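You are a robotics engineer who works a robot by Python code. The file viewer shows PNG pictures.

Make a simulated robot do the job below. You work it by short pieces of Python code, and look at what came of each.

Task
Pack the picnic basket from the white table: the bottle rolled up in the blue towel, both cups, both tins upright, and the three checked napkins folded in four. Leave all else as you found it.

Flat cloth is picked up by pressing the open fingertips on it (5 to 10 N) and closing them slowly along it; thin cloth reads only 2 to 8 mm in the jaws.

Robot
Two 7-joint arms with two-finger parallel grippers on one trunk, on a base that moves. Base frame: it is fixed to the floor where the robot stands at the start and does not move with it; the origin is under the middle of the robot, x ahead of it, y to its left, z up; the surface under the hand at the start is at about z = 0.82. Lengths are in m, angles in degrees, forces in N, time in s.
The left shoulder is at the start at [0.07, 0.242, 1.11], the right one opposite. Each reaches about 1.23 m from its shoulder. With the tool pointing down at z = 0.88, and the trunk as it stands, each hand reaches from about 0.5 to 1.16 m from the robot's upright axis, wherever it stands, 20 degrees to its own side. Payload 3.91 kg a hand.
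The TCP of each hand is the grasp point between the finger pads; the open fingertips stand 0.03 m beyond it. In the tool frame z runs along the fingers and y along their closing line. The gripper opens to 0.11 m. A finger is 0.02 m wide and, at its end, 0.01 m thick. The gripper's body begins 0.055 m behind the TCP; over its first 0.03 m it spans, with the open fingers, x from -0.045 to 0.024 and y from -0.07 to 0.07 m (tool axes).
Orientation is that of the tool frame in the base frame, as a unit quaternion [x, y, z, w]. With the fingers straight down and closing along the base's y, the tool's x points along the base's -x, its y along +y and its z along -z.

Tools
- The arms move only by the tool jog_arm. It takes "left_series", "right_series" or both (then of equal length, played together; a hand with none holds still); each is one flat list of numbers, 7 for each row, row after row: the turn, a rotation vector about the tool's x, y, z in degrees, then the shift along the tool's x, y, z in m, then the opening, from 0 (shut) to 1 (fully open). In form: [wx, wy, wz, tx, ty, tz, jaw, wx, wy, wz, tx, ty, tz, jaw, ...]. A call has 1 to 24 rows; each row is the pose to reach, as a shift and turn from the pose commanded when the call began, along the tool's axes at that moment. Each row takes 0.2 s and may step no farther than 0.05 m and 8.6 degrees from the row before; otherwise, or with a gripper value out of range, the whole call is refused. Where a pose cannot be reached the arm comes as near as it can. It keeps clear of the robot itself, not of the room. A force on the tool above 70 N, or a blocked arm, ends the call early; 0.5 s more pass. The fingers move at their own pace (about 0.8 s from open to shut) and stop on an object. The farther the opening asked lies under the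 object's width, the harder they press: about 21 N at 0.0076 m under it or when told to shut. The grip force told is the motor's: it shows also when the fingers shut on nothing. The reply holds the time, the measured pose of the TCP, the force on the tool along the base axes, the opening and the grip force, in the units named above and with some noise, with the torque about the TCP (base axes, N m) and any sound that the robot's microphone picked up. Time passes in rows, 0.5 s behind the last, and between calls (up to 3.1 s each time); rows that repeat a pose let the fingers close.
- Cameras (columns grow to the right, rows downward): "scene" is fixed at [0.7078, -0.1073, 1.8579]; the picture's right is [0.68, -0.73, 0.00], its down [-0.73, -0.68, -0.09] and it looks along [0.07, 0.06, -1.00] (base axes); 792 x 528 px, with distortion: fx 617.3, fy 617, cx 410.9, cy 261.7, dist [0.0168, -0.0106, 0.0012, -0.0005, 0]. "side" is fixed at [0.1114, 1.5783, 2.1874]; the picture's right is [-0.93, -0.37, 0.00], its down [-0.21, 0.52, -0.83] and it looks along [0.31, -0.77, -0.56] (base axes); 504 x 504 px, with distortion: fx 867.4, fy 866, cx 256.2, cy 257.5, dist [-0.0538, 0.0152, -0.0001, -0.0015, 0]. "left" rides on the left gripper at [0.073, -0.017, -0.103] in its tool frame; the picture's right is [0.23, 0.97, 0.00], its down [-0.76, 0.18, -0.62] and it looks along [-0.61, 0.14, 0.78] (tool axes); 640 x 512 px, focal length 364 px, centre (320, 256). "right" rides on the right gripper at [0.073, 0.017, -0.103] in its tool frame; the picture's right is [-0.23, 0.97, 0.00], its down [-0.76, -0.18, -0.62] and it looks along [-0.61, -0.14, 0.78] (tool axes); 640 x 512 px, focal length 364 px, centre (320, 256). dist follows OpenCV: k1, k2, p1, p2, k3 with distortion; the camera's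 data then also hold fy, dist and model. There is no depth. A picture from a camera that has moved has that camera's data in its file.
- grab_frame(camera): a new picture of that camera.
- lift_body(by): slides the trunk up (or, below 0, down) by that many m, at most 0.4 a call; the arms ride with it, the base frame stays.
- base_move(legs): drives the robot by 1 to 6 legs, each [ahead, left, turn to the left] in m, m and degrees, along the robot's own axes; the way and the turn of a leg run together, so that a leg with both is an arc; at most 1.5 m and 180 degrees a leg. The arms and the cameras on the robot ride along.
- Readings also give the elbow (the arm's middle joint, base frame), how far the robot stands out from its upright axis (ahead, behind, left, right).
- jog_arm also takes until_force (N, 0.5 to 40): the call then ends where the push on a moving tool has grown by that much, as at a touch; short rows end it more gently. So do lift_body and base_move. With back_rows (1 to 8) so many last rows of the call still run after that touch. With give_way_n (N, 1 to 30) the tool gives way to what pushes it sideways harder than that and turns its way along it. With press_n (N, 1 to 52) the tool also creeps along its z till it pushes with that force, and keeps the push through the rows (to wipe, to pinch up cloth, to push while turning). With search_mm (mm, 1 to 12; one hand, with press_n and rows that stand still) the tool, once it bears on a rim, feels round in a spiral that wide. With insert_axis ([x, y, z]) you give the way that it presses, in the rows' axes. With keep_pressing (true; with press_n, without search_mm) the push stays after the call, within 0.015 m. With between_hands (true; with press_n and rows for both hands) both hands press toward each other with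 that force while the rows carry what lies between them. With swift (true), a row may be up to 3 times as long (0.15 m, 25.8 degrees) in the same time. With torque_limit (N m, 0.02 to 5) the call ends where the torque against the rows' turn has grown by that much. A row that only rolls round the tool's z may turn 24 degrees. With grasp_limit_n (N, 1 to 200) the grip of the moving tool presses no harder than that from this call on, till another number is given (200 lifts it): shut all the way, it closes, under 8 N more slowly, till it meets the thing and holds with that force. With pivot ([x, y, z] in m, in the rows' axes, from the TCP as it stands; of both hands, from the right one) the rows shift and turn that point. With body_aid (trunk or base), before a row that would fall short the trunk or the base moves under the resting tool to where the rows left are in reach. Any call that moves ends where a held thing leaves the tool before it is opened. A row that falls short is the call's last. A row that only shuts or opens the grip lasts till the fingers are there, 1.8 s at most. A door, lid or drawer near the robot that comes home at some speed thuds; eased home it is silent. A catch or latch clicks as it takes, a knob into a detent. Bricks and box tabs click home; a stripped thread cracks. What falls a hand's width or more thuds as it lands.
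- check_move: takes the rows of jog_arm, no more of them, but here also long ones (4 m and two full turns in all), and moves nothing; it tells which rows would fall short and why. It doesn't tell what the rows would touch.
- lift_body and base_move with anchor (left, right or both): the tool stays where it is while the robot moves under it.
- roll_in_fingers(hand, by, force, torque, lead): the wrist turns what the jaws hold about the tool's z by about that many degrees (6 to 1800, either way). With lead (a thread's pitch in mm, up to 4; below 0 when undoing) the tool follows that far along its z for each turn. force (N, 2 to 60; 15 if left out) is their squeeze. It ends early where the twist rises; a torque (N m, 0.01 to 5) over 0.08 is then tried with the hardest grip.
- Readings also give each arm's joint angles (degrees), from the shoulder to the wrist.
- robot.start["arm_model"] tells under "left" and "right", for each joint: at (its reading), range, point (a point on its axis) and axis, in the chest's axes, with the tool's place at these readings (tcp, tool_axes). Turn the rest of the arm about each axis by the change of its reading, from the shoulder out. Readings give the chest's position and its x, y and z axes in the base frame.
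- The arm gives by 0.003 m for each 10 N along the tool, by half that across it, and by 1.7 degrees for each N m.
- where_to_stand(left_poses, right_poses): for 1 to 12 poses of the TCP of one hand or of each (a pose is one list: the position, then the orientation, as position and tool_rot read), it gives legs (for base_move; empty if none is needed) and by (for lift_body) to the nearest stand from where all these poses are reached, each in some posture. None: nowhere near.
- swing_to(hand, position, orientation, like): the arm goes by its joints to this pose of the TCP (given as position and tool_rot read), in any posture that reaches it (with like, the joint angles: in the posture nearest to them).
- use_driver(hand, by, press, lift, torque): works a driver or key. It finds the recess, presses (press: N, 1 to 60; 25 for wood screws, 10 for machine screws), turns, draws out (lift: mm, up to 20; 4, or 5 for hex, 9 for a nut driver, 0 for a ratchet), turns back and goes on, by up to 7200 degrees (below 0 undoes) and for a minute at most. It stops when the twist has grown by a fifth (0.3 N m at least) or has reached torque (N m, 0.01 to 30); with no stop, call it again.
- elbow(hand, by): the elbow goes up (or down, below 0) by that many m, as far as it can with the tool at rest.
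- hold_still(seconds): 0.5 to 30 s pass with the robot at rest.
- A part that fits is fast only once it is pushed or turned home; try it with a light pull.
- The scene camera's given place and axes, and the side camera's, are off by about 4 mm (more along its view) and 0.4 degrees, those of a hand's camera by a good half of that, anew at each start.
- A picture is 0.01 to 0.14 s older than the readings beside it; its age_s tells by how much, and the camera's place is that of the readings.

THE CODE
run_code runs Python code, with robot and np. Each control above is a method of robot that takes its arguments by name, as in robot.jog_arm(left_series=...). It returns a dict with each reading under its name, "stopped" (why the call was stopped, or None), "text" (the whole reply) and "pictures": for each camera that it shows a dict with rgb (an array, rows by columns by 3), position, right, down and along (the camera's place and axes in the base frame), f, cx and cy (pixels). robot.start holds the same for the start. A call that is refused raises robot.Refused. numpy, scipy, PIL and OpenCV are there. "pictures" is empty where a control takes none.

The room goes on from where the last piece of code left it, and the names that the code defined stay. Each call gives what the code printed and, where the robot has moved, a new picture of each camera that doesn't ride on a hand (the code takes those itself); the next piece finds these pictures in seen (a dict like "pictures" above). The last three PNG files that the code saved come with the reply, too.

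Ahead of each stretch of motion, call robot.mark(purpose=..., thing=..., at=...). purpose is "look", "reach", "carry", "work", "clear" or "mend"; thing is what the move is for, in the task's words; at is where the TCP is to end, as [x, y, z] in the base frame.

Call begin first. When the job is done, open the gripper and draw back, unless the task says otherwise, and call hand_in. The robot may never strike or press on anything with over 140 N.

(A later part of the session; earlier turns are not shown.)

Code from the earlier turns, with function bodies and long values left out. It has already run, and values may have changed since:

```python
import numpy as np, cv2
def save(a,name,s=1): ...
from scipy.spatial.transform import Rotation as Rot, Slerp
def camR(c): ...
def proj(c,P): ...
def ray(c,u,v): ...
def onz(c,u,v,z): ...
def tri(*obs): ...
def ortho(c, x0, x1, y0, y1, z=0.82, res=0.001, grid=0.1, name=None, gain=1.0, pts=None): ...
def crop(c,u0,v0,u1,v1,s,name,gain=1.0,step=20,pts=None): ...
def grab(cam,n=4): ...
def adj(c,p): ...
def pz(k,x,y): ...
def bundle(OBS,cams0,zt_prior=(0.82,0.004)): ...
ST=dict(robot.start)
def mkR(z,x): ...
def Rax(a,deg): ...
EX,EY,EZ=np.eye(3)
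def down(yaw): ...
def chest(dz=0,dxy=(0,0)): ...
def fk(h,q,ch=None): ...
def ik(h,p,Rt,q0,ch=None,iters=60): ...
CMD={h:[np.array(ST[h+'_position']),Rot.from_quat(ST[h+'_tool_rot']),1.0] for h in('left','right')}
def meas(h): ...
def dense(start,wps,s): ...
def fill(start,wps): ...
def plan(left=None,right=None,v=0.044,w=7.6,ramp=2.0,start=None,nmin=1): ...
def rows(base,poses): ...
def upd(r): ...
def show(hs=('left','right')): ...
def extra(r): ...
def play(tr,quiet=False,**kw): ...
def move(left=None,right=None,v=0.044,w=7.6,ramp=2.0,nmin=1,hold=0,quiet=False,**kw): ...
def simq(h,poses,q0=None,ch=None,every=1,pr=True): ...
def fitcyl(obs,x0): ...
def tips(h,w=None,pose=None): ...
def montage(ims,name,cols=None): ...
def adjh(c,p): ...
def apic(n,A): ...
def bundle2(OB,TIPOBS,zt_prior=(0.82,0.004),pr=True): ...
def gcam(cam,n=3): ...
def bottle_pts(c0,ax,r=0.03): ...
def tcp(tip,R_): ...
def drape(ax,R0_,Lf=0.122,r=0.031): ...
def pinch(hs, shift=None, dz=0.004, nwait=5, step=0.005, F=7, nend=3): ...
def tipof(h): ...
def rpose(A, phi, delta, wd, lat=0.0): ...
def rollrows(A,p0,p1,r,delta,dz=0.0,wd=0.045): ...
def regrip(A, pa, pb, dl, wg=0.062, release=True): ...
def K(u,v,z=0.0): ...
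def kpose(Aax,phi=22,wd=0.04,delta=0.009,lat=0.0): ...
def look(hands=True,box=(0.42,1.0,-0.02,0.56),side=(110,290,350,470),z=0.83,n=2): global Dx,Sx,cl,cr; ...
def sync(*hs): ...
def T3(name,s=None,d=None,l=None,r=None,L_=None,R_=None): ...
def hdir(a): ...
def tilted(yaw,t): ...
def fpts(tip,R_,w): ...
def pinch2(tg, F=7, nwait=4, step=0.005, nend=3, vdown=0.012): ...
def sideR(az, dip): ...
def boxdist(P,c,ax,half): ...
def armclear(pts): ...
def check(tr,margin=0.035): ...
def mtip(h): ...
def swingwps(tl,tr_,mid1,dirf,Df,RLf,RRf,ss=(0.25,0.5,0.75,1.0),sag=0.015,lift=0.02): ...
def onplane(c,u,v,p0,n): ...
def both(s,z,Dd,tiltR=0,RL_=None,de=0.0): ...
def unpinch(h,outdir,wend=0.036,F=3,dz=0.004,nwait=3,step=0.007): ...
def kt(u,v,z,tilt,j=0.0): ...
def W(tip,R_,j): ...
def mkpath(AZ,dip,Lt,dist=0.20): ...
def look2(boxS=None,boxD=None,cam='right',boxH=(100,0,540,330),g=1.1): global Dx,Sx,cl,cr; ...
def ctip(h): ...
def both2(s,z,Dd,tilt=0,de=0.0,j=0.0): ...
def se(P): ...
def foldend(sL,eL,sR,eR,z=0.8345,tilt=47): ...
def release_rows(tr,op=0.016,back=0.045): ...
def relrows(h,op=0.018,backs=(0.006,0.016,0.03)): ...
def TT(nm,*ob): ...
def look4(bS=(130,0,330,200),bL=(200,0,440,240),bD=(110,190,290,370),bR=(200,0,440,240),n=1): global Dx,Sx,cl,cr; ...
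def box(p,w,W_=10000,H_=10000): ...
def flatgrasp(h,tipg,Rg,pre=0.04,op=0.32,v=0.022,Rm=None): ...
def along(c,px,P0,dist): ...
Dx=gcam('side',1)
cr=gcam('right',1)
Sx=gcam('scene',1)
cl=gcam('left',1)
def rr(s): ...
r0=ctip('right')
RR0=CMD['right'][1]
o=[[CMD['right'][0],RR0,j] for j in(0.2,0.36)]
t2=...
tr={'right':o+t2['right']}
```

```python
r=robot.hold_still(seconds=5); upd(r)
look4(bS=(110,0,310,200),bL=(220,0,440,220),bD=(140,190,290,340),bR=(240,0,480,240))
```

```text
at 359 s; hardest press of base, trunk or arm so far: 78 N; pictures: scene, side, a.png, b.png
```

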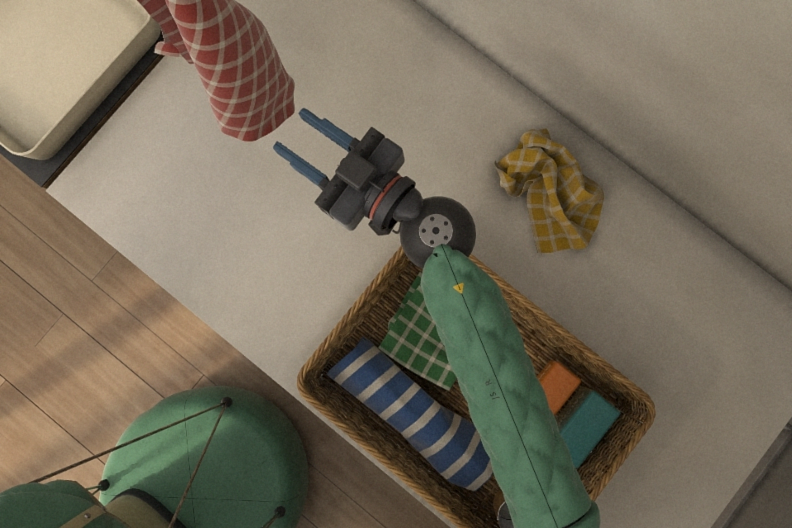

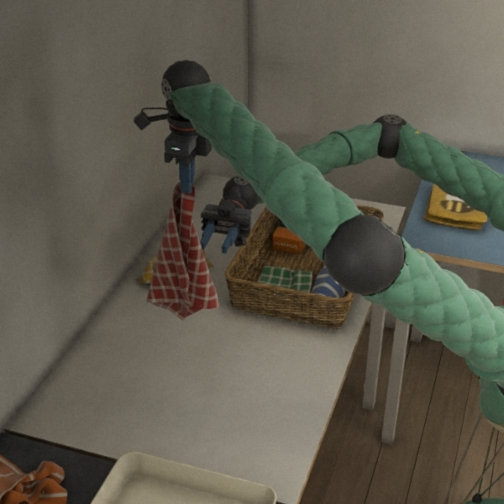

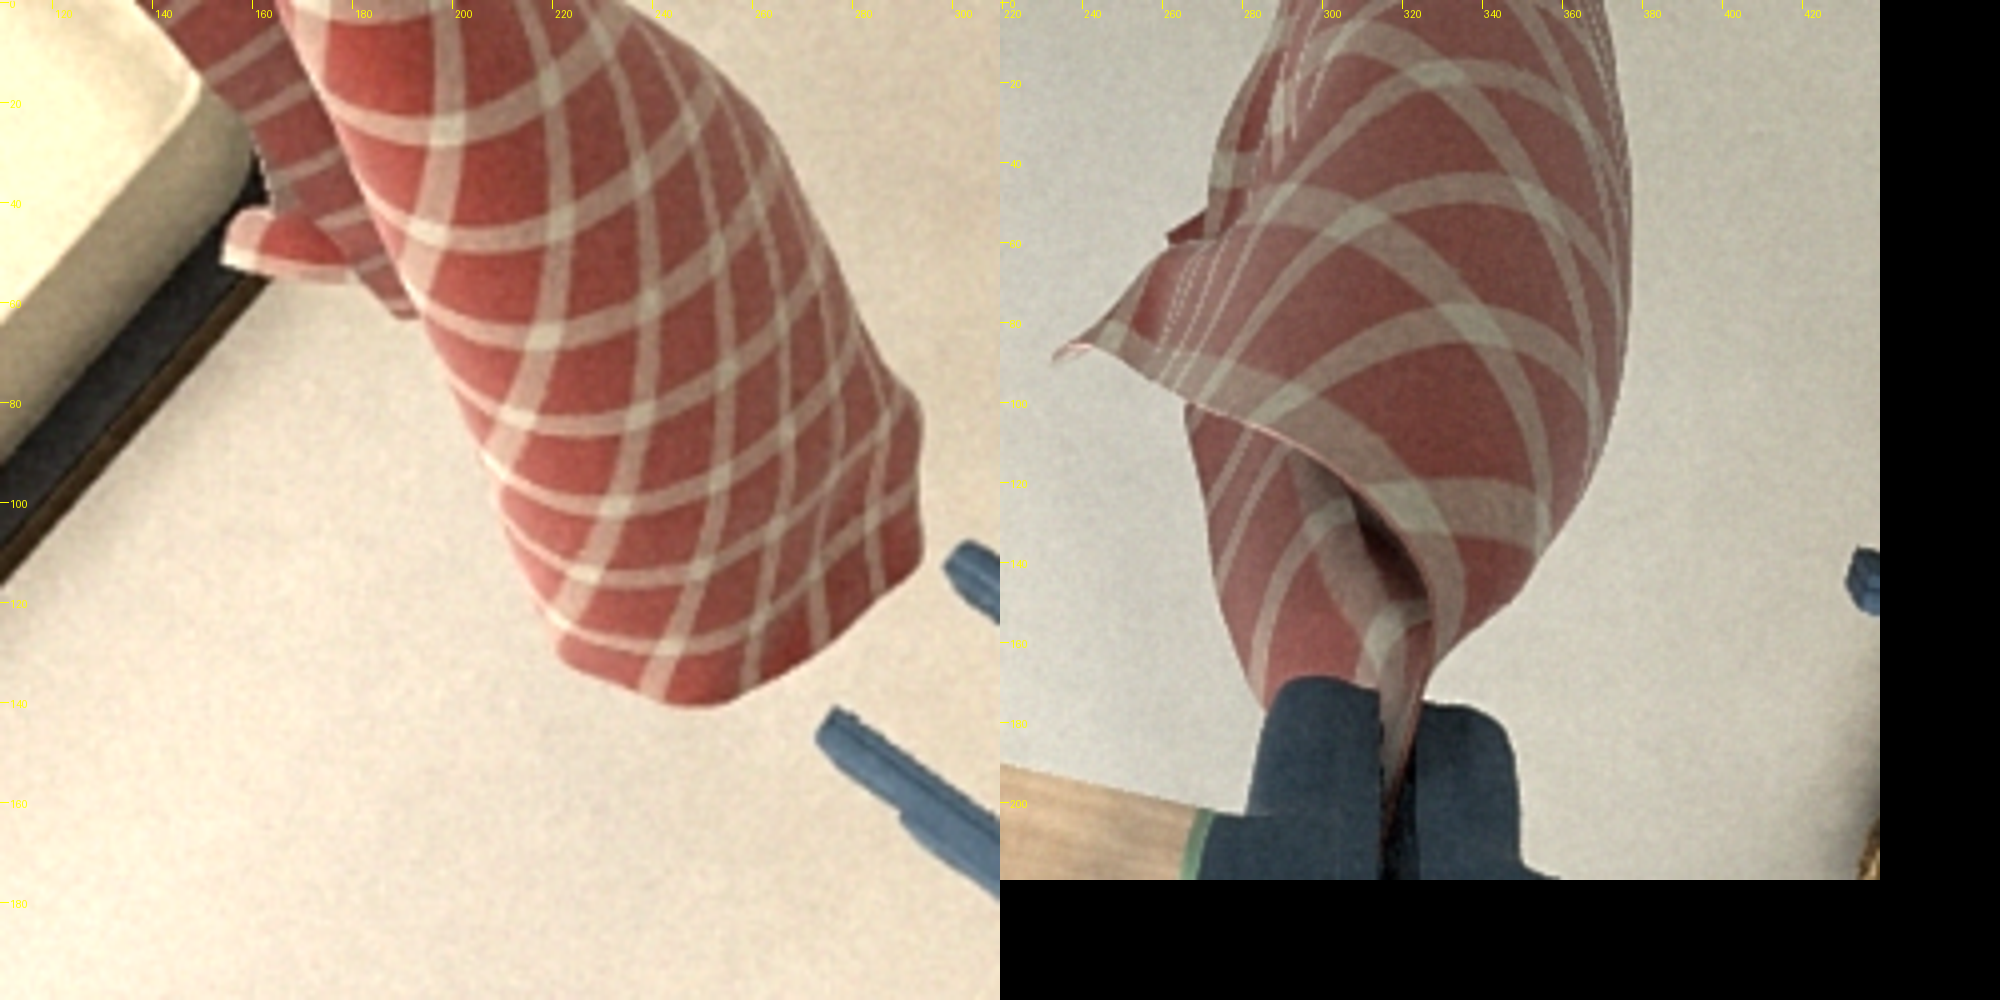

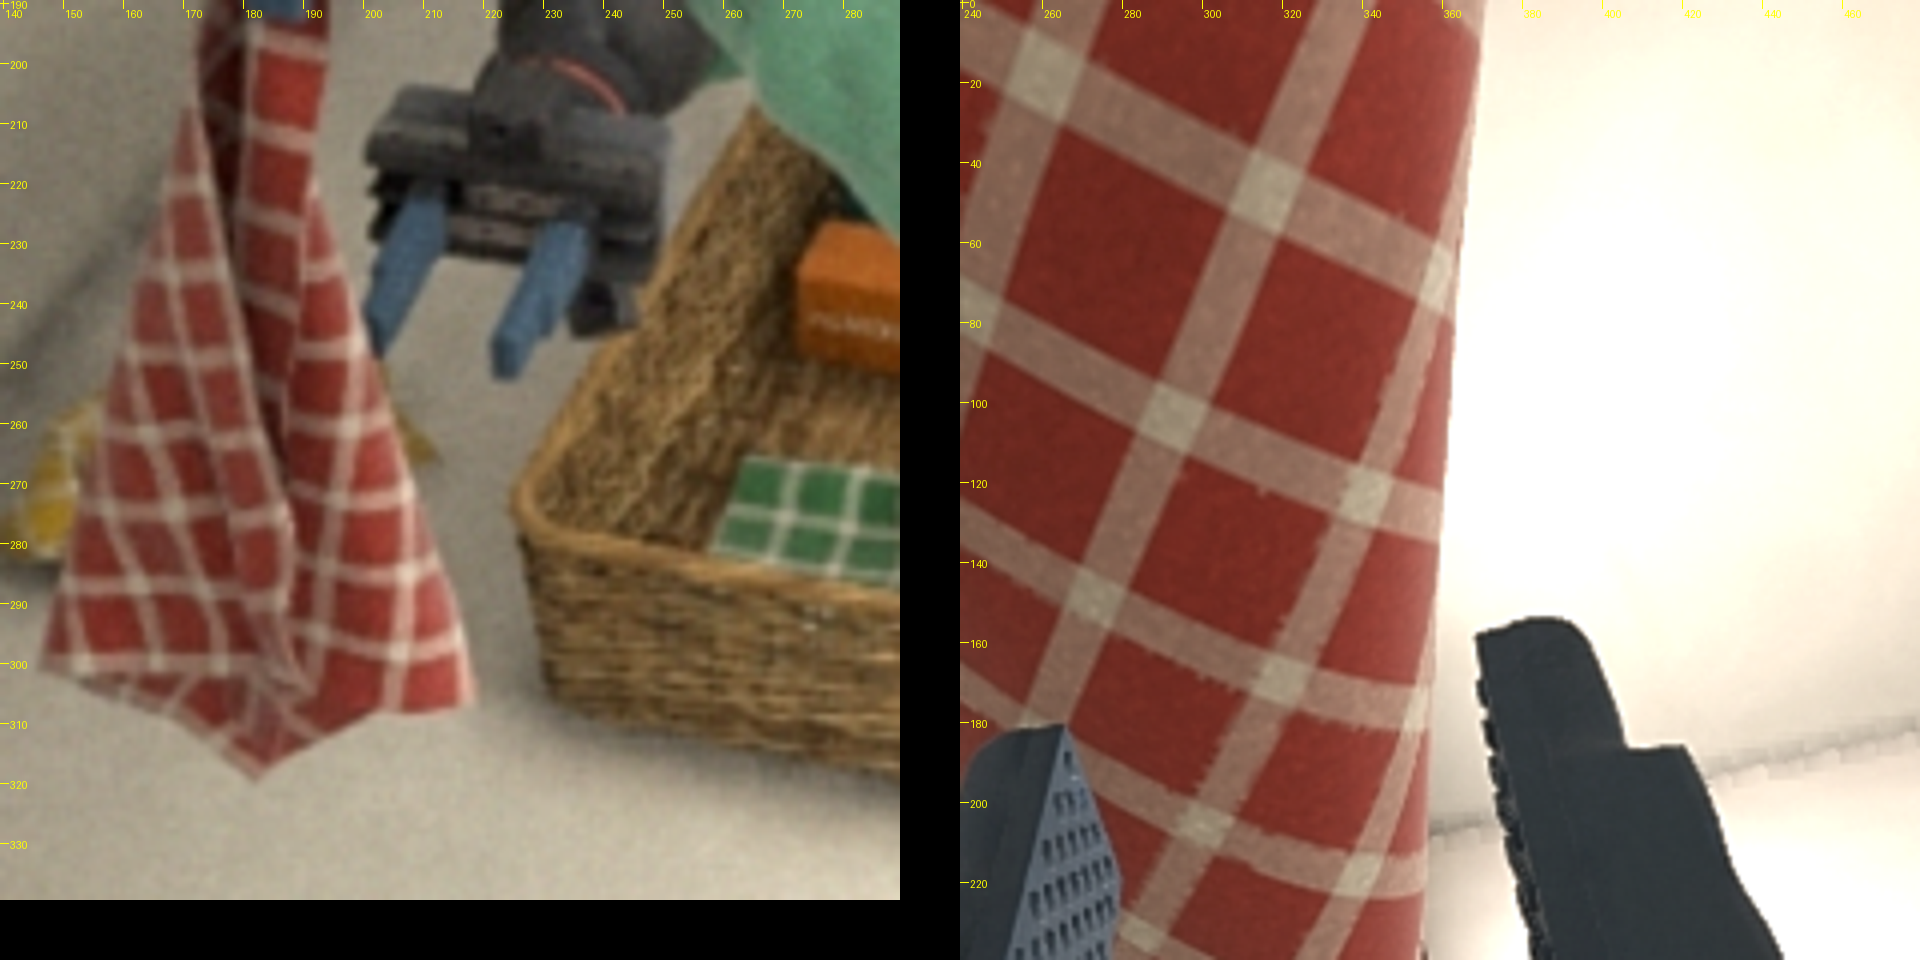

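```python
R1=T3('R1',s=(153.5,52.5),l=(232.5,90),d=(191,306))
A=T3('edge s1',s=(165,42),l=(252,89),d=(187,290))
B=T3('bot s1',s=(180,55),l=(258,66),d=(180,300))
T3('R3',s=(189,63.5),l=(261,58))
print(mtip('left'),np.degrees(np.arctan2(*(R1-B)[[1,0]])))
l0=ctip('left'); RL0=CMD['left'][1]
for ROT in(-190,-200,-210):
    Lt=np.array([0.785,0.265,1.36])
    t_=plan(left=[W(l0+(Lt-l0)*s,Rax(EZ,ROT*s)*RL0,0.0) for s in(.2,.4,.6,.8,1)],w=8.2,ramp=3)
    print(ROT,simq('left',t_['left'],pr=False).round(0),Lt+Rax(EZ,ROT).apply(R1-mtip('left')))
```

```text
R1 [0.7425 0.3461 1.1256] [[0.6, -0.4], [0.0, 0.1], [-0.4, 0.8]]
edge s1 [0.7578 0.3285 1.1509] [[0.1, 1.5], [0.4, -0.6], [-1.9, -2.7]]
bot s1 [0.7686 0.328  1.1184] [[1.8, -5.7], [3.4, 0.9], [0.4, 0.2]]
R3 [0.7662 0.332  1.0748] [[1.4, -0.3], [-1.3, 1.5]]
[0.7747 0.2752 1.3487] 145.16028487457083
-190 [ 130.   37. -101.   77.  -61.  112. -143.] [0.8043 0.1896 1.1369]
-200 [ 130.   37. -101.   77.  -61.  112. -153.] [0.7909 0.1874 1.1369]
-210 [ 130.   37. -101.   77.  -61.  112. -163.] [0.7774 0.1875 1.1369]
at 359 s; hardest press of base, trunk or arm so far: 78 N; pictures: none, as the robot has not moved
```

```python
ROT=-204; Lt=np.array([0.785,0.265,1.36]); R1e=Lt+Rax(EZ,ROT).apply(R1-mtip('left')); print(R1e)
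def sideU(az,dip): return sideR(az,dip)*Rax(EZ,180)
r0=ctip('right'); RR1=sideU(119,12); r1=R1e+EZ*0.015-hdir(119)*0.06; sR=Slerp([0,1],Rot.concatenate([CMD['right'][1],RR1]))
ss=(.2,.4,.6,.8,1)
wl=[W(l0+(Lt-l0)*s,Rax(EZ,ROT*s)*RL0,0.0) for s in ss]
wr=[W(r0+(r1-r0)*s,sR(s),0.36) for s in ss]
tr=plan(left=wl,right=wr,w=8.2,ramp=3)
def check2(tr,margin=0.035):
    # long turns: check each half from its own start with my model, first half also with check_move
    n=len(next(iter(tr.values()))); check({h:tr[h][:n*2//3] for h in tr},margin)
    for h in tr:
        q=np.array(ST[h+'_joint angles'],float); best=9; emax=0
        for p,r_,*_ in tr[h]:
            q,e,pts=ik(h,np.array(p,float),r_,q); best=min(best,armclear(pts)[0]); emax=max(emax,e)
        print(h,'clear %.3f err %.4f'%(best,emax),q.round(0))
        if best<margin or emax>0.002: raise RuntimeError('check failed')
check2(tr)
robot.mark(purpose='reach',thing='red checked napkin',at=list(map(float,tr['right'][-1][0])))
r=play(tr)
```

```text
[0.7855 0.1872 1.1369]
18 rows; every row is in reach  [left: clear 0.158 from table at row 17, lowest elbow 1.39, end q[ 131.   38. -103.   78.  -59.  109.  -88.]] [right: clear 0.136 from basket at row 0, lowest elbow 1.15, end q[ 98.  27. -95.  82.  -3.  56.  96.]]
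left clear 0.158 err 0.0001 [ 130.   37. -101.   77.  -61.  112. -157.]
right clear 0.136 err 0.0001 [ 99.  23. -95.  75.  -4.  69.  95.]
t=362.2 rows=14 stopped=None :: left joints allow a turn about the tool's z of: [120.0, -240.0] | right joints allow a turn about the tool's z of: [110.0, -310.0] | hardest press of base, trunk or arm so far: 78 N | stops so far: 1
t=365.4 rows=14 stopped=None :: left joints allow a turn about the tool's z of: [10.0, -340.0] | right joints allow a turn about the tool's z of: [100.0, -300.0] | hardest press of base, trunk or arm so far: 78 N | stops so far: 1
 left: p[0.7859 0.2649 1.3885] dcmd[-0.0899  0.2409 -1.4817]mm dR0.3 F[0.2, 0.8, -0.4] T[-0.07, 0.03, 0.05] w0.0019 g21.3 q[132.8, 37.8, -104.2, 78.5, -59.2, 110.7, -157.4] el[0.406, 0.545, 1.407]
 right: p[0.827  0.1097 1.1595] dcmd[-1.8347  0.6775  1.3416]mm dR0.4 F[0.4, 1.2, 0.7] T[-0.05, -0.05, 0.02] w0.0398 g0.0 q[100.0, 24.1, -94.9, 77.0, -4.8, 66.9, 95.7] el[0.572, -0.429, 1.193]
at 365 s; hardest press of base, trunk or arm so far: 78 N; pictures: scene, side
```

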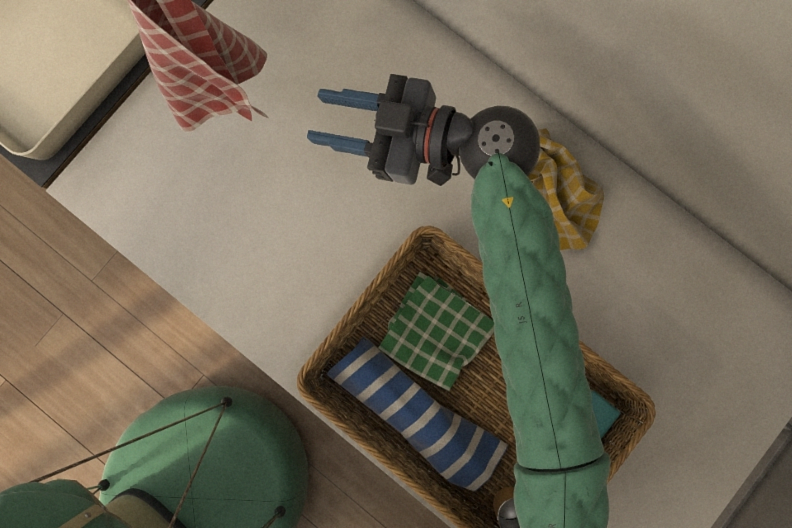

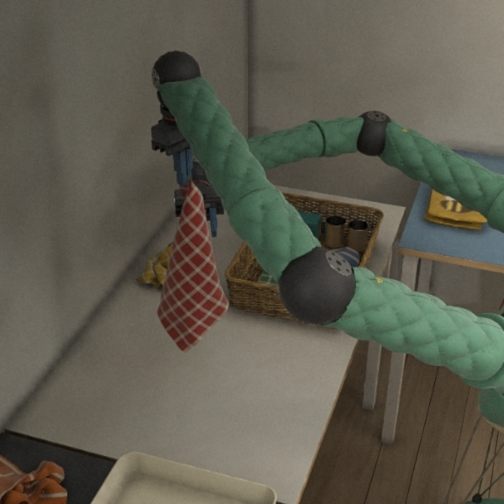

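```python
look4(bS=(190,50,290,150),bL=(210,30,330,150),bD=(140,190,290,340),bR=(230,40,430,240))
print([proj(c,R1e) for c in (Sx,cl,Dx,cr)])
```

```text
[array([270.2016, 108.7901]), array([229.0801,  90.6529]), array([204.44  , 255.5327]), array([316.9661, 129.622 ])]
at 368 s; hardest press of base, trunk or arm so far: 78 N; pictures: a.png, b.png
```

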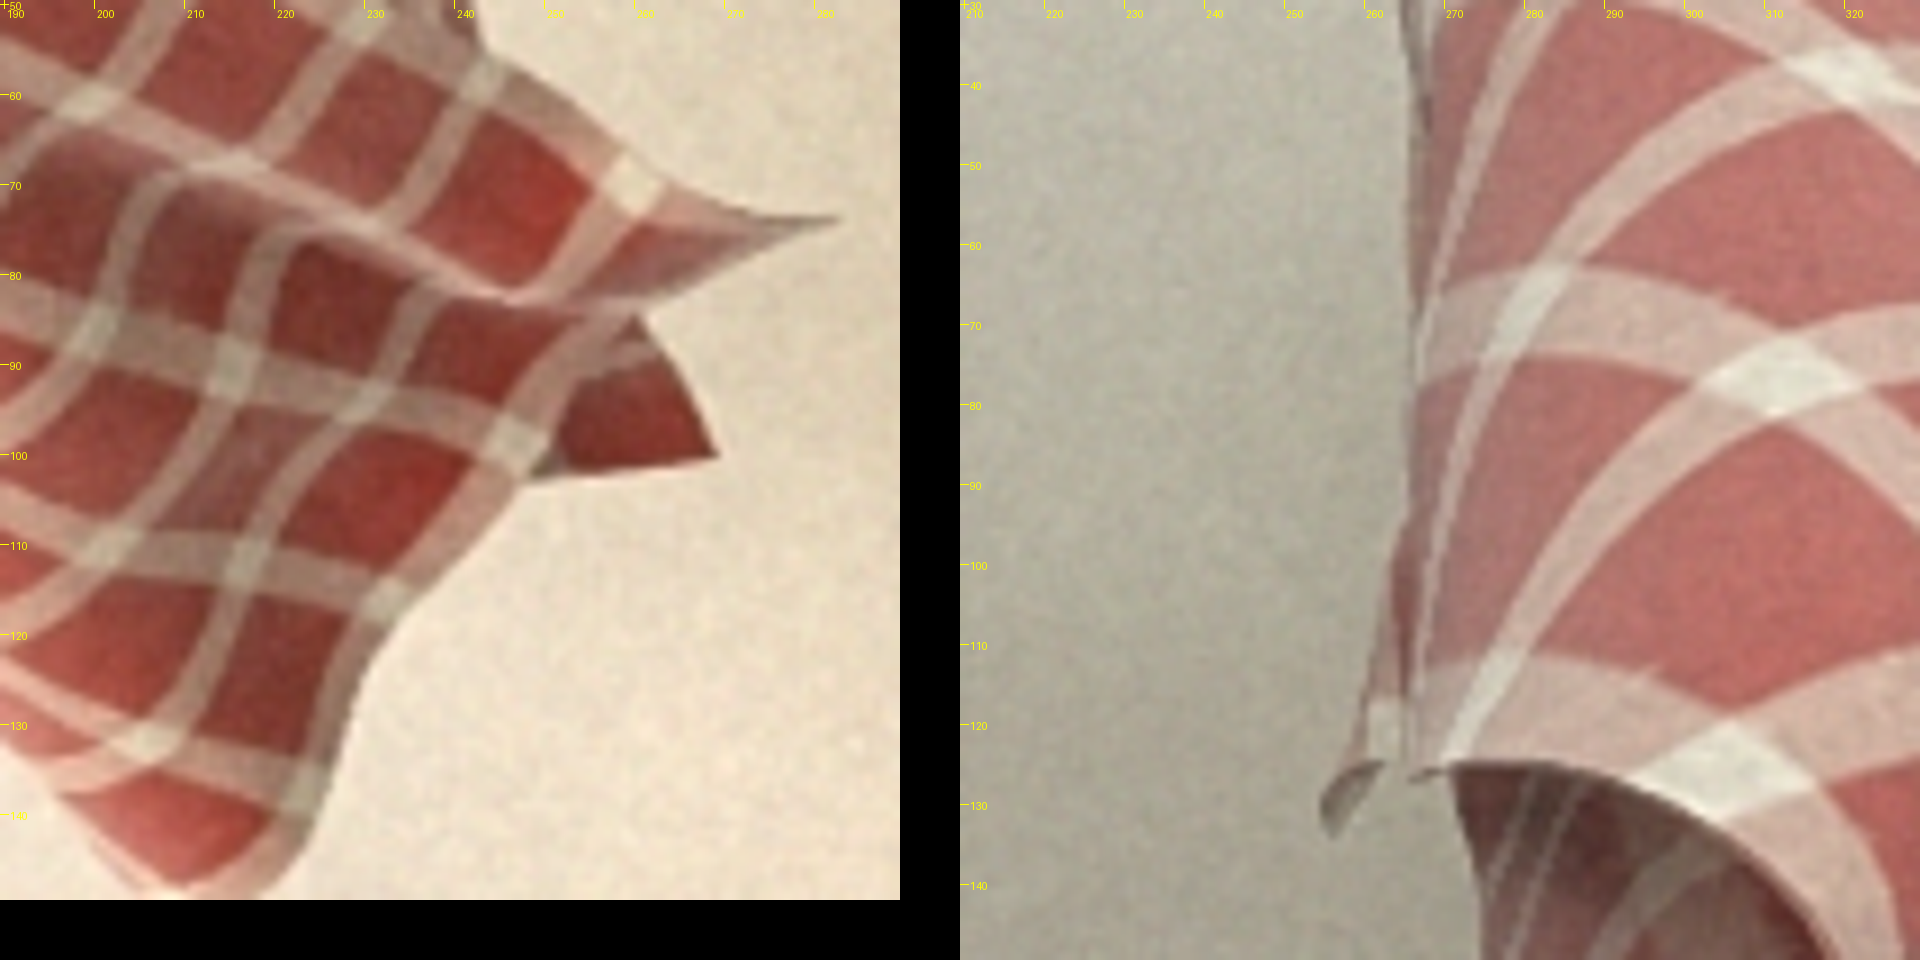

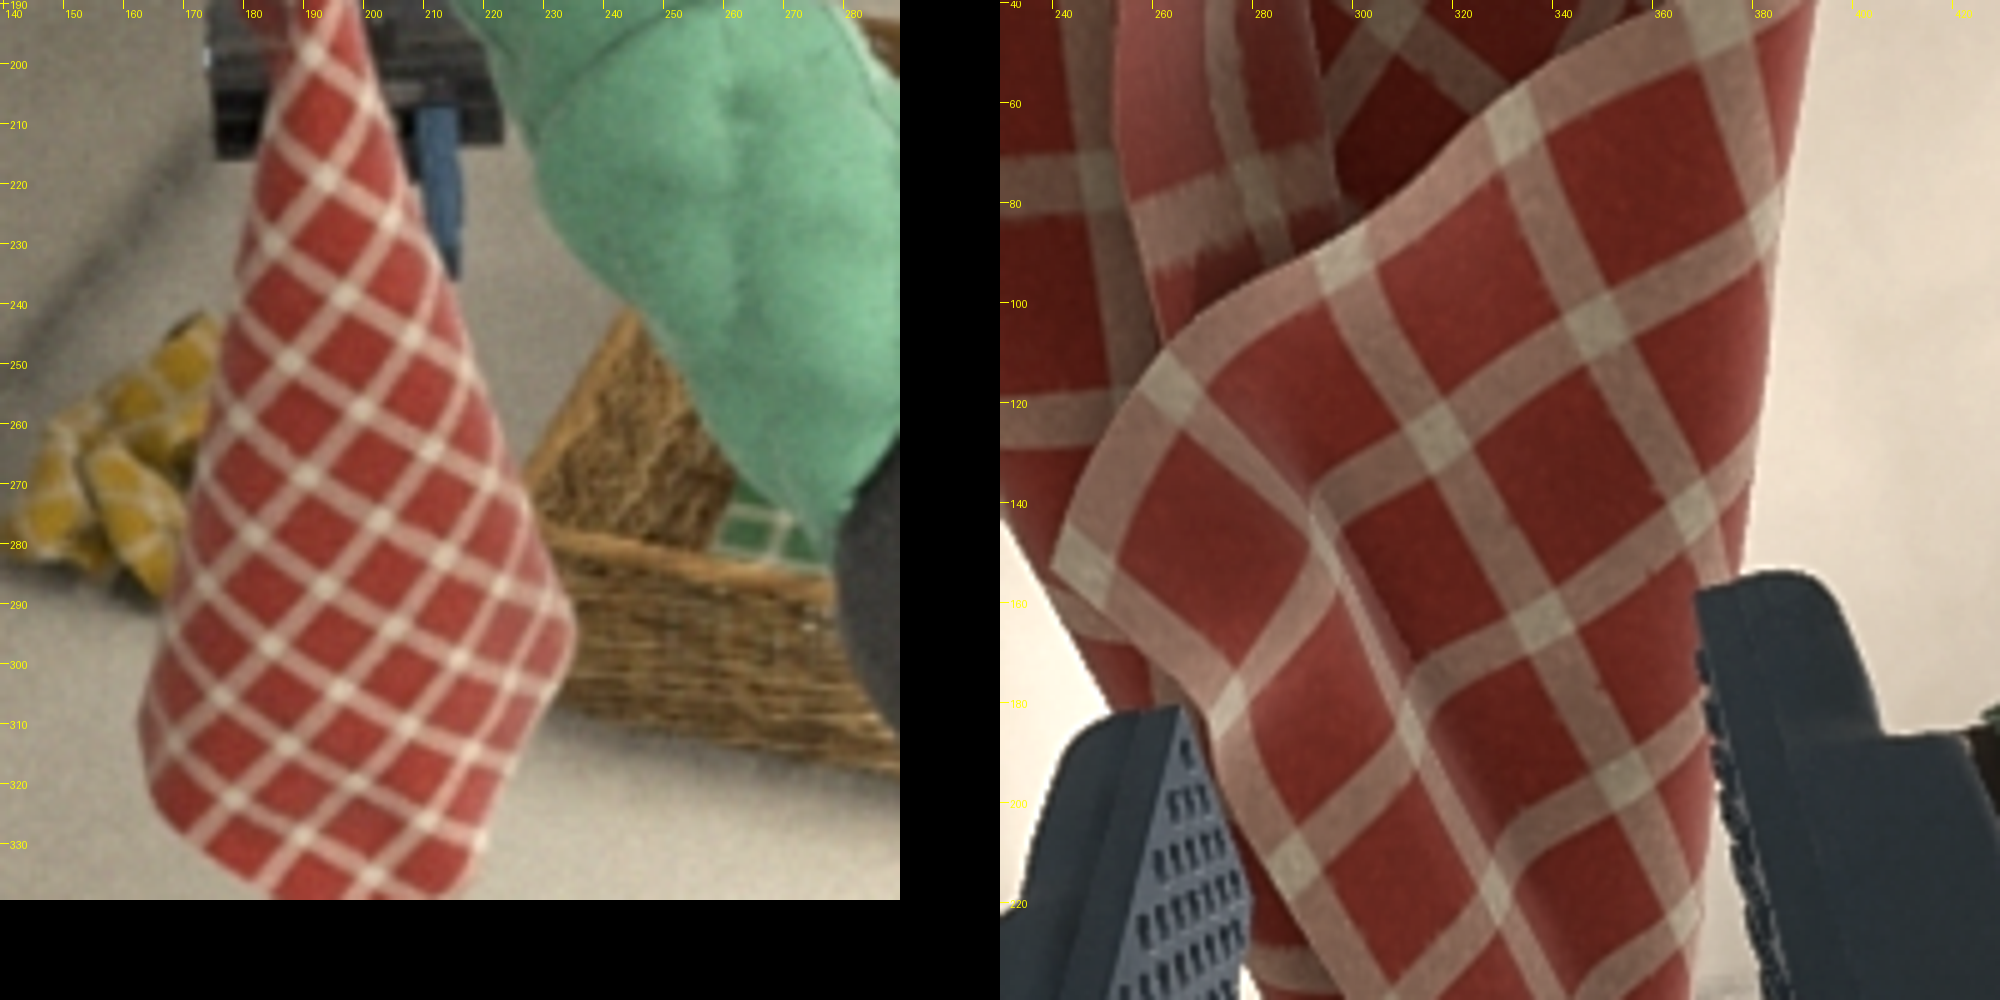

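```python
r=robot.hold_still(seconds=4); upd(r)
look4(bS=(200,50,300,150),bL=(210,30,330,150),bD=(140,190,290,340),bR=(220,40,420,240))
```

```text
at 373 s; hardest press of base, trunk or arm so far: 78 N; pictures: scene, side, a.png, b.png
```

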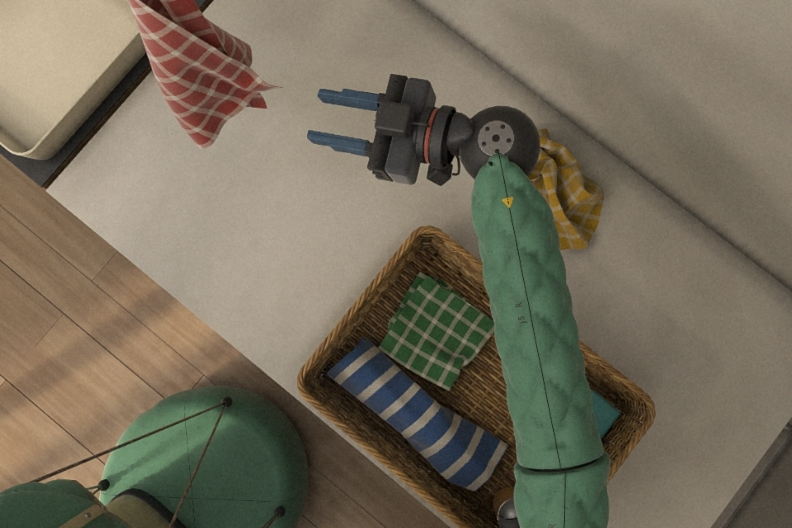

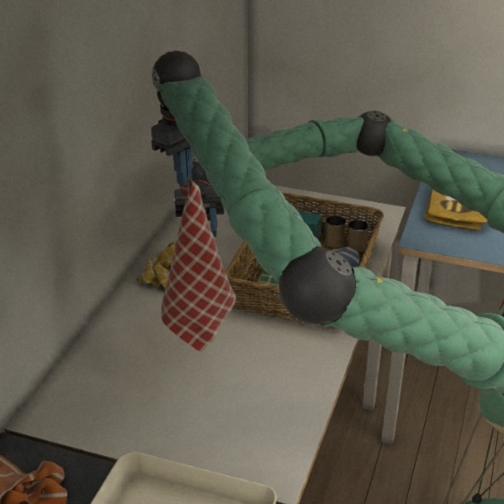

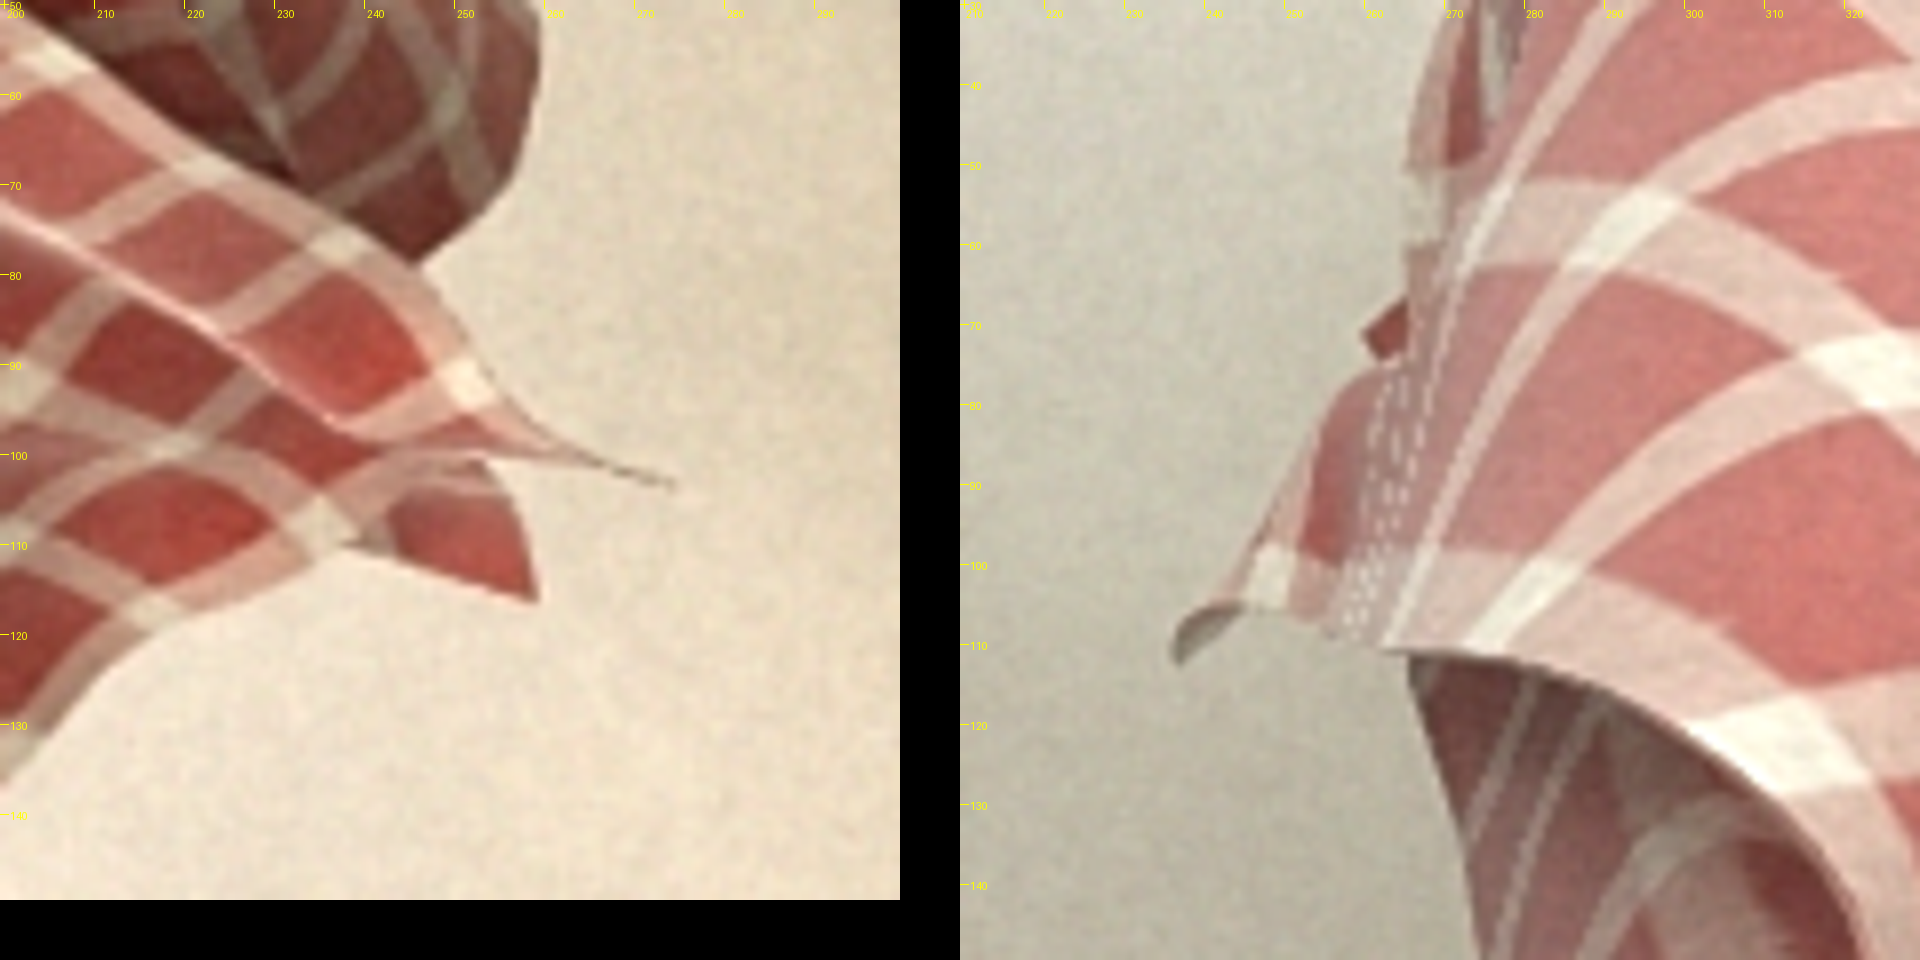

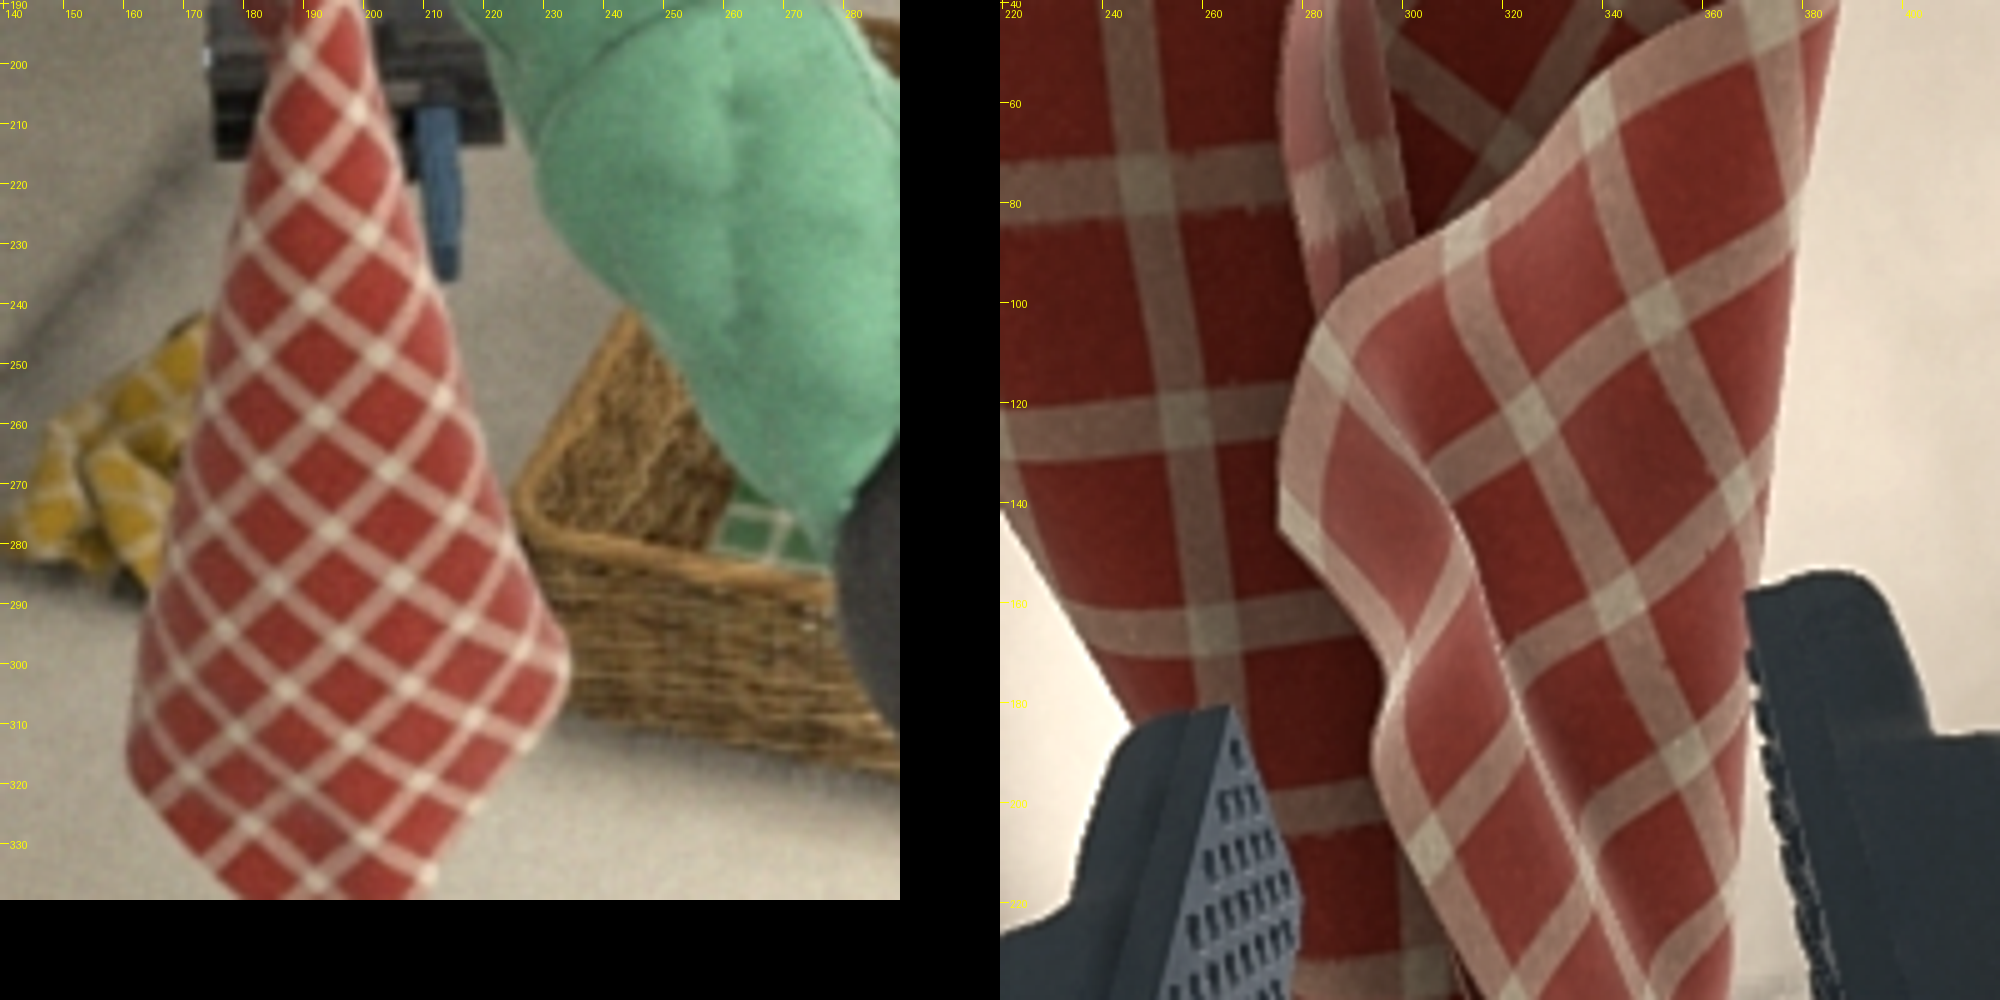

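```python
FR=[]
for i in range(6):
    r=robot.hold_still(seconds=0.5); upd(r); FR.append((gcam('scene',1),gcam('right',1),r['clock']))
montage([crop(f[0],225,60,305,140,4,None,1.4,step=10) for f in FR]+[crop(f[1],235,70,395,230,2,None,1.4,step=20) for f in FR],'a.png',6)
print([f[2] for f in FR])
```

```text
[374.0, 374.5, 375.6, 376.6, 377.2, 378.2]
at 379 s; hardest press of base, trunk or arm so far: 78 N; pictures: scene, side, a.png
```

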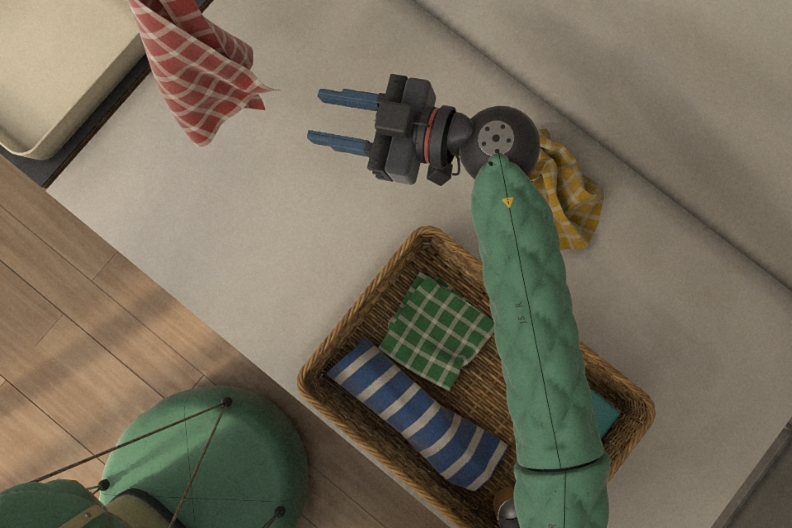

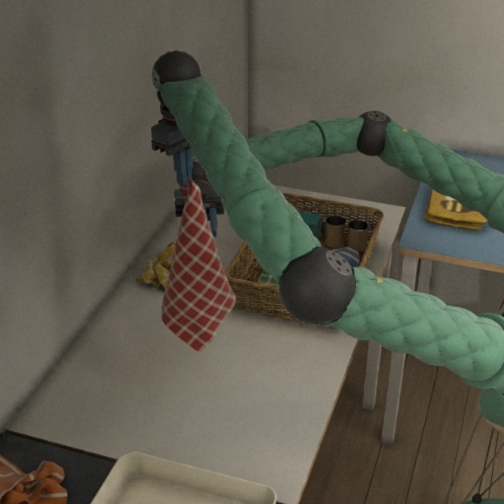

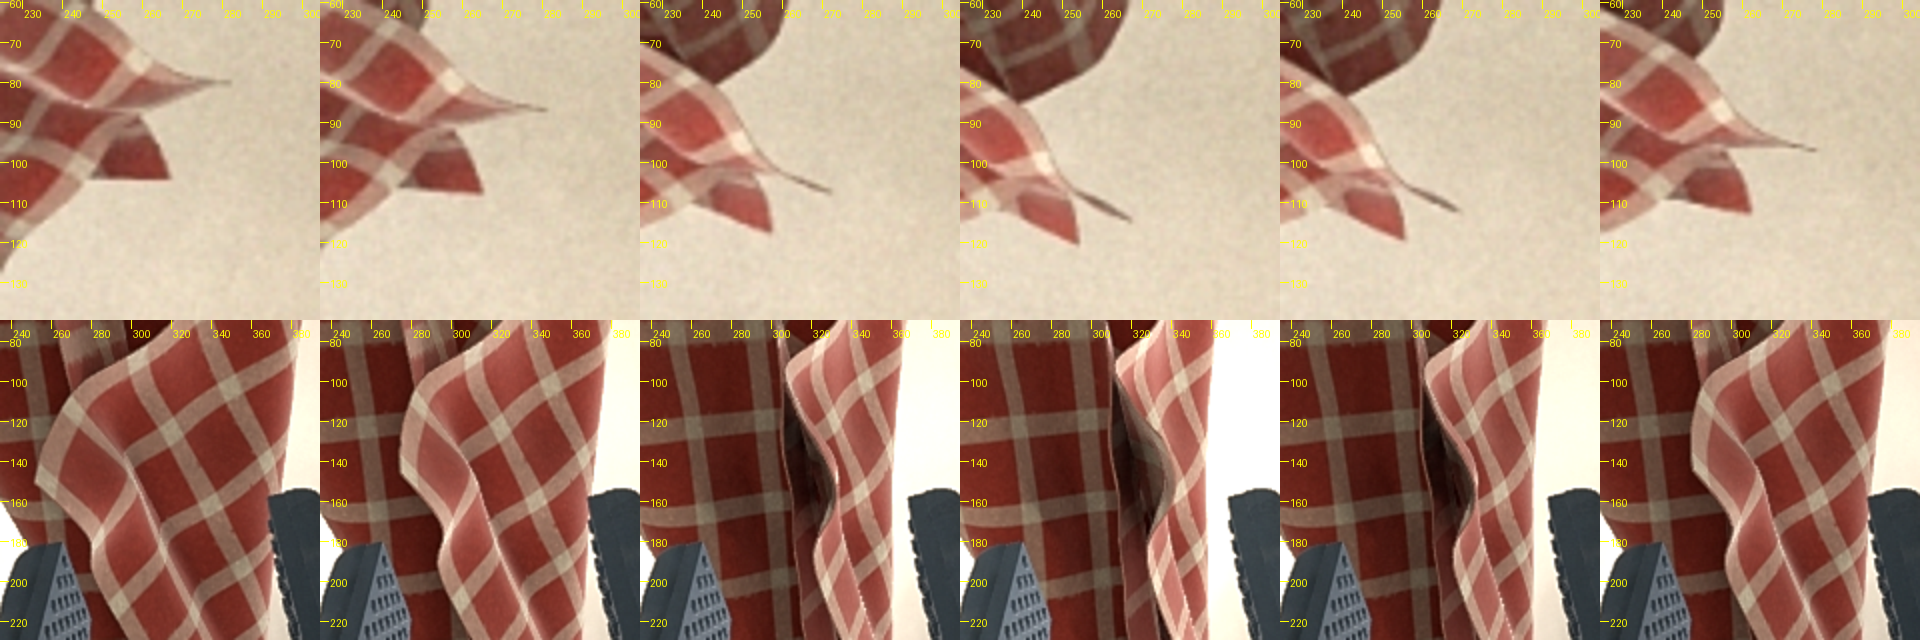

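```python
a0=TT('tip0',(FR[0][0],282,80),(FR[0][1],252,150))
TT('edge s1 0',(FR[0][0],261,76),(FR[0][1],281,184))
TT('bot s1 0',(FR[0][0],258,88),(FR[0][1],268,110))
TT('inner 0',(FR[0][0],246,85.5),(FR[0][1],300,146))
a3=TT('tip3',(FR[3][0],267,114.5),(FR[3][1],341,147))
TT('edge s1 3',(FR[3][0],247,100),(FR[3][1],327,182))
TT('bot s1 3',(FR[3][0],242,104),(FR[3][1],312,95))
print((a0+a3)/2,mtip('right'))
montage([crop(FR[0][1],220,0,400,240,4,None,1.5,step=10),crop(FR[3][1],220,0,400,240,4,None,1.5,step=10)],'a.png')
```

```text
tip0 [0.8203 0.2002 1.1393] [[-0.2, 0.3], [-0.8, 0.4]]
edge s1 0 [0.8048 0.2112 1.1645] [[0.4, -0.8], [1.4, -0.7]]
bot s1 0 [0.797  0.2225 1.1229] [[0.3, -0.8], [1.6, -0.9]]
inner 0 [0.7846 0.2228 1.1486] [[-0.3, 0.8], [-1.4, 0.8]]
tip3 [0.7767 0.1805 1.1483] [[-0.0, 0.0], [-0.1, 0.0]]
edge s1 3 [0.7753 0.2023 1.1699] [[1.1, -3.3], [5.7, -2.9]]
bot s1 3 [0.768  0.2231 1.1214] [[-0.0, 0.1], [-0.3, 0.1]]
[0.7985 0.1904 1.1438] [0.8128 0.1351 1.1535]
at 379 s; hardest press of base, trunk or arm so far: 78 N; pictures: a.png
```

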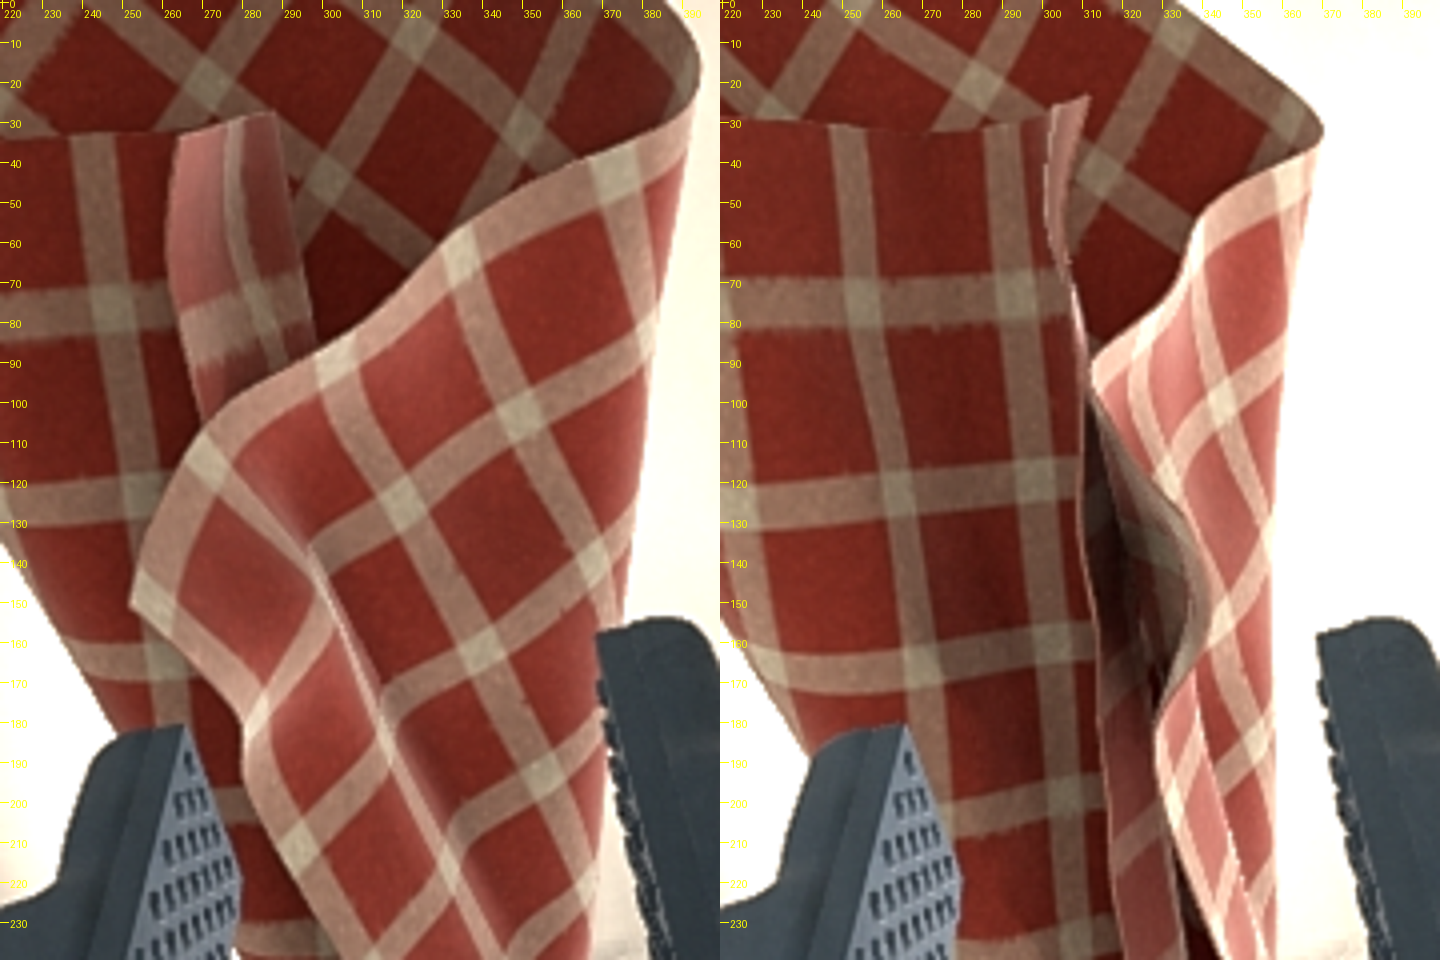

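```python
r=robot.hold_still(seconds=16); upd(r)
FR=[]
for i in range(6):
    r=robot.hold_still(seconds=0.5); upd(r); FR.append((gcam('scene',1),gcam('right',1),r['clock']))
montage([crop(f[0],225,60,305,140,4,None,1.4,step=10) for f in FR]+[crop(f[1],235,70,395,230,2,None,1.4,step=20) for f in FR],'a.png',6)
print([f[2] for f in FR])
```

```text
[395.8, 396.3, 396.8, 397.3, 397.8, 398.4]
at 398 s; hardest press of base, trunk or arm so far: 78 N; pictures: scene, side, a.png
```

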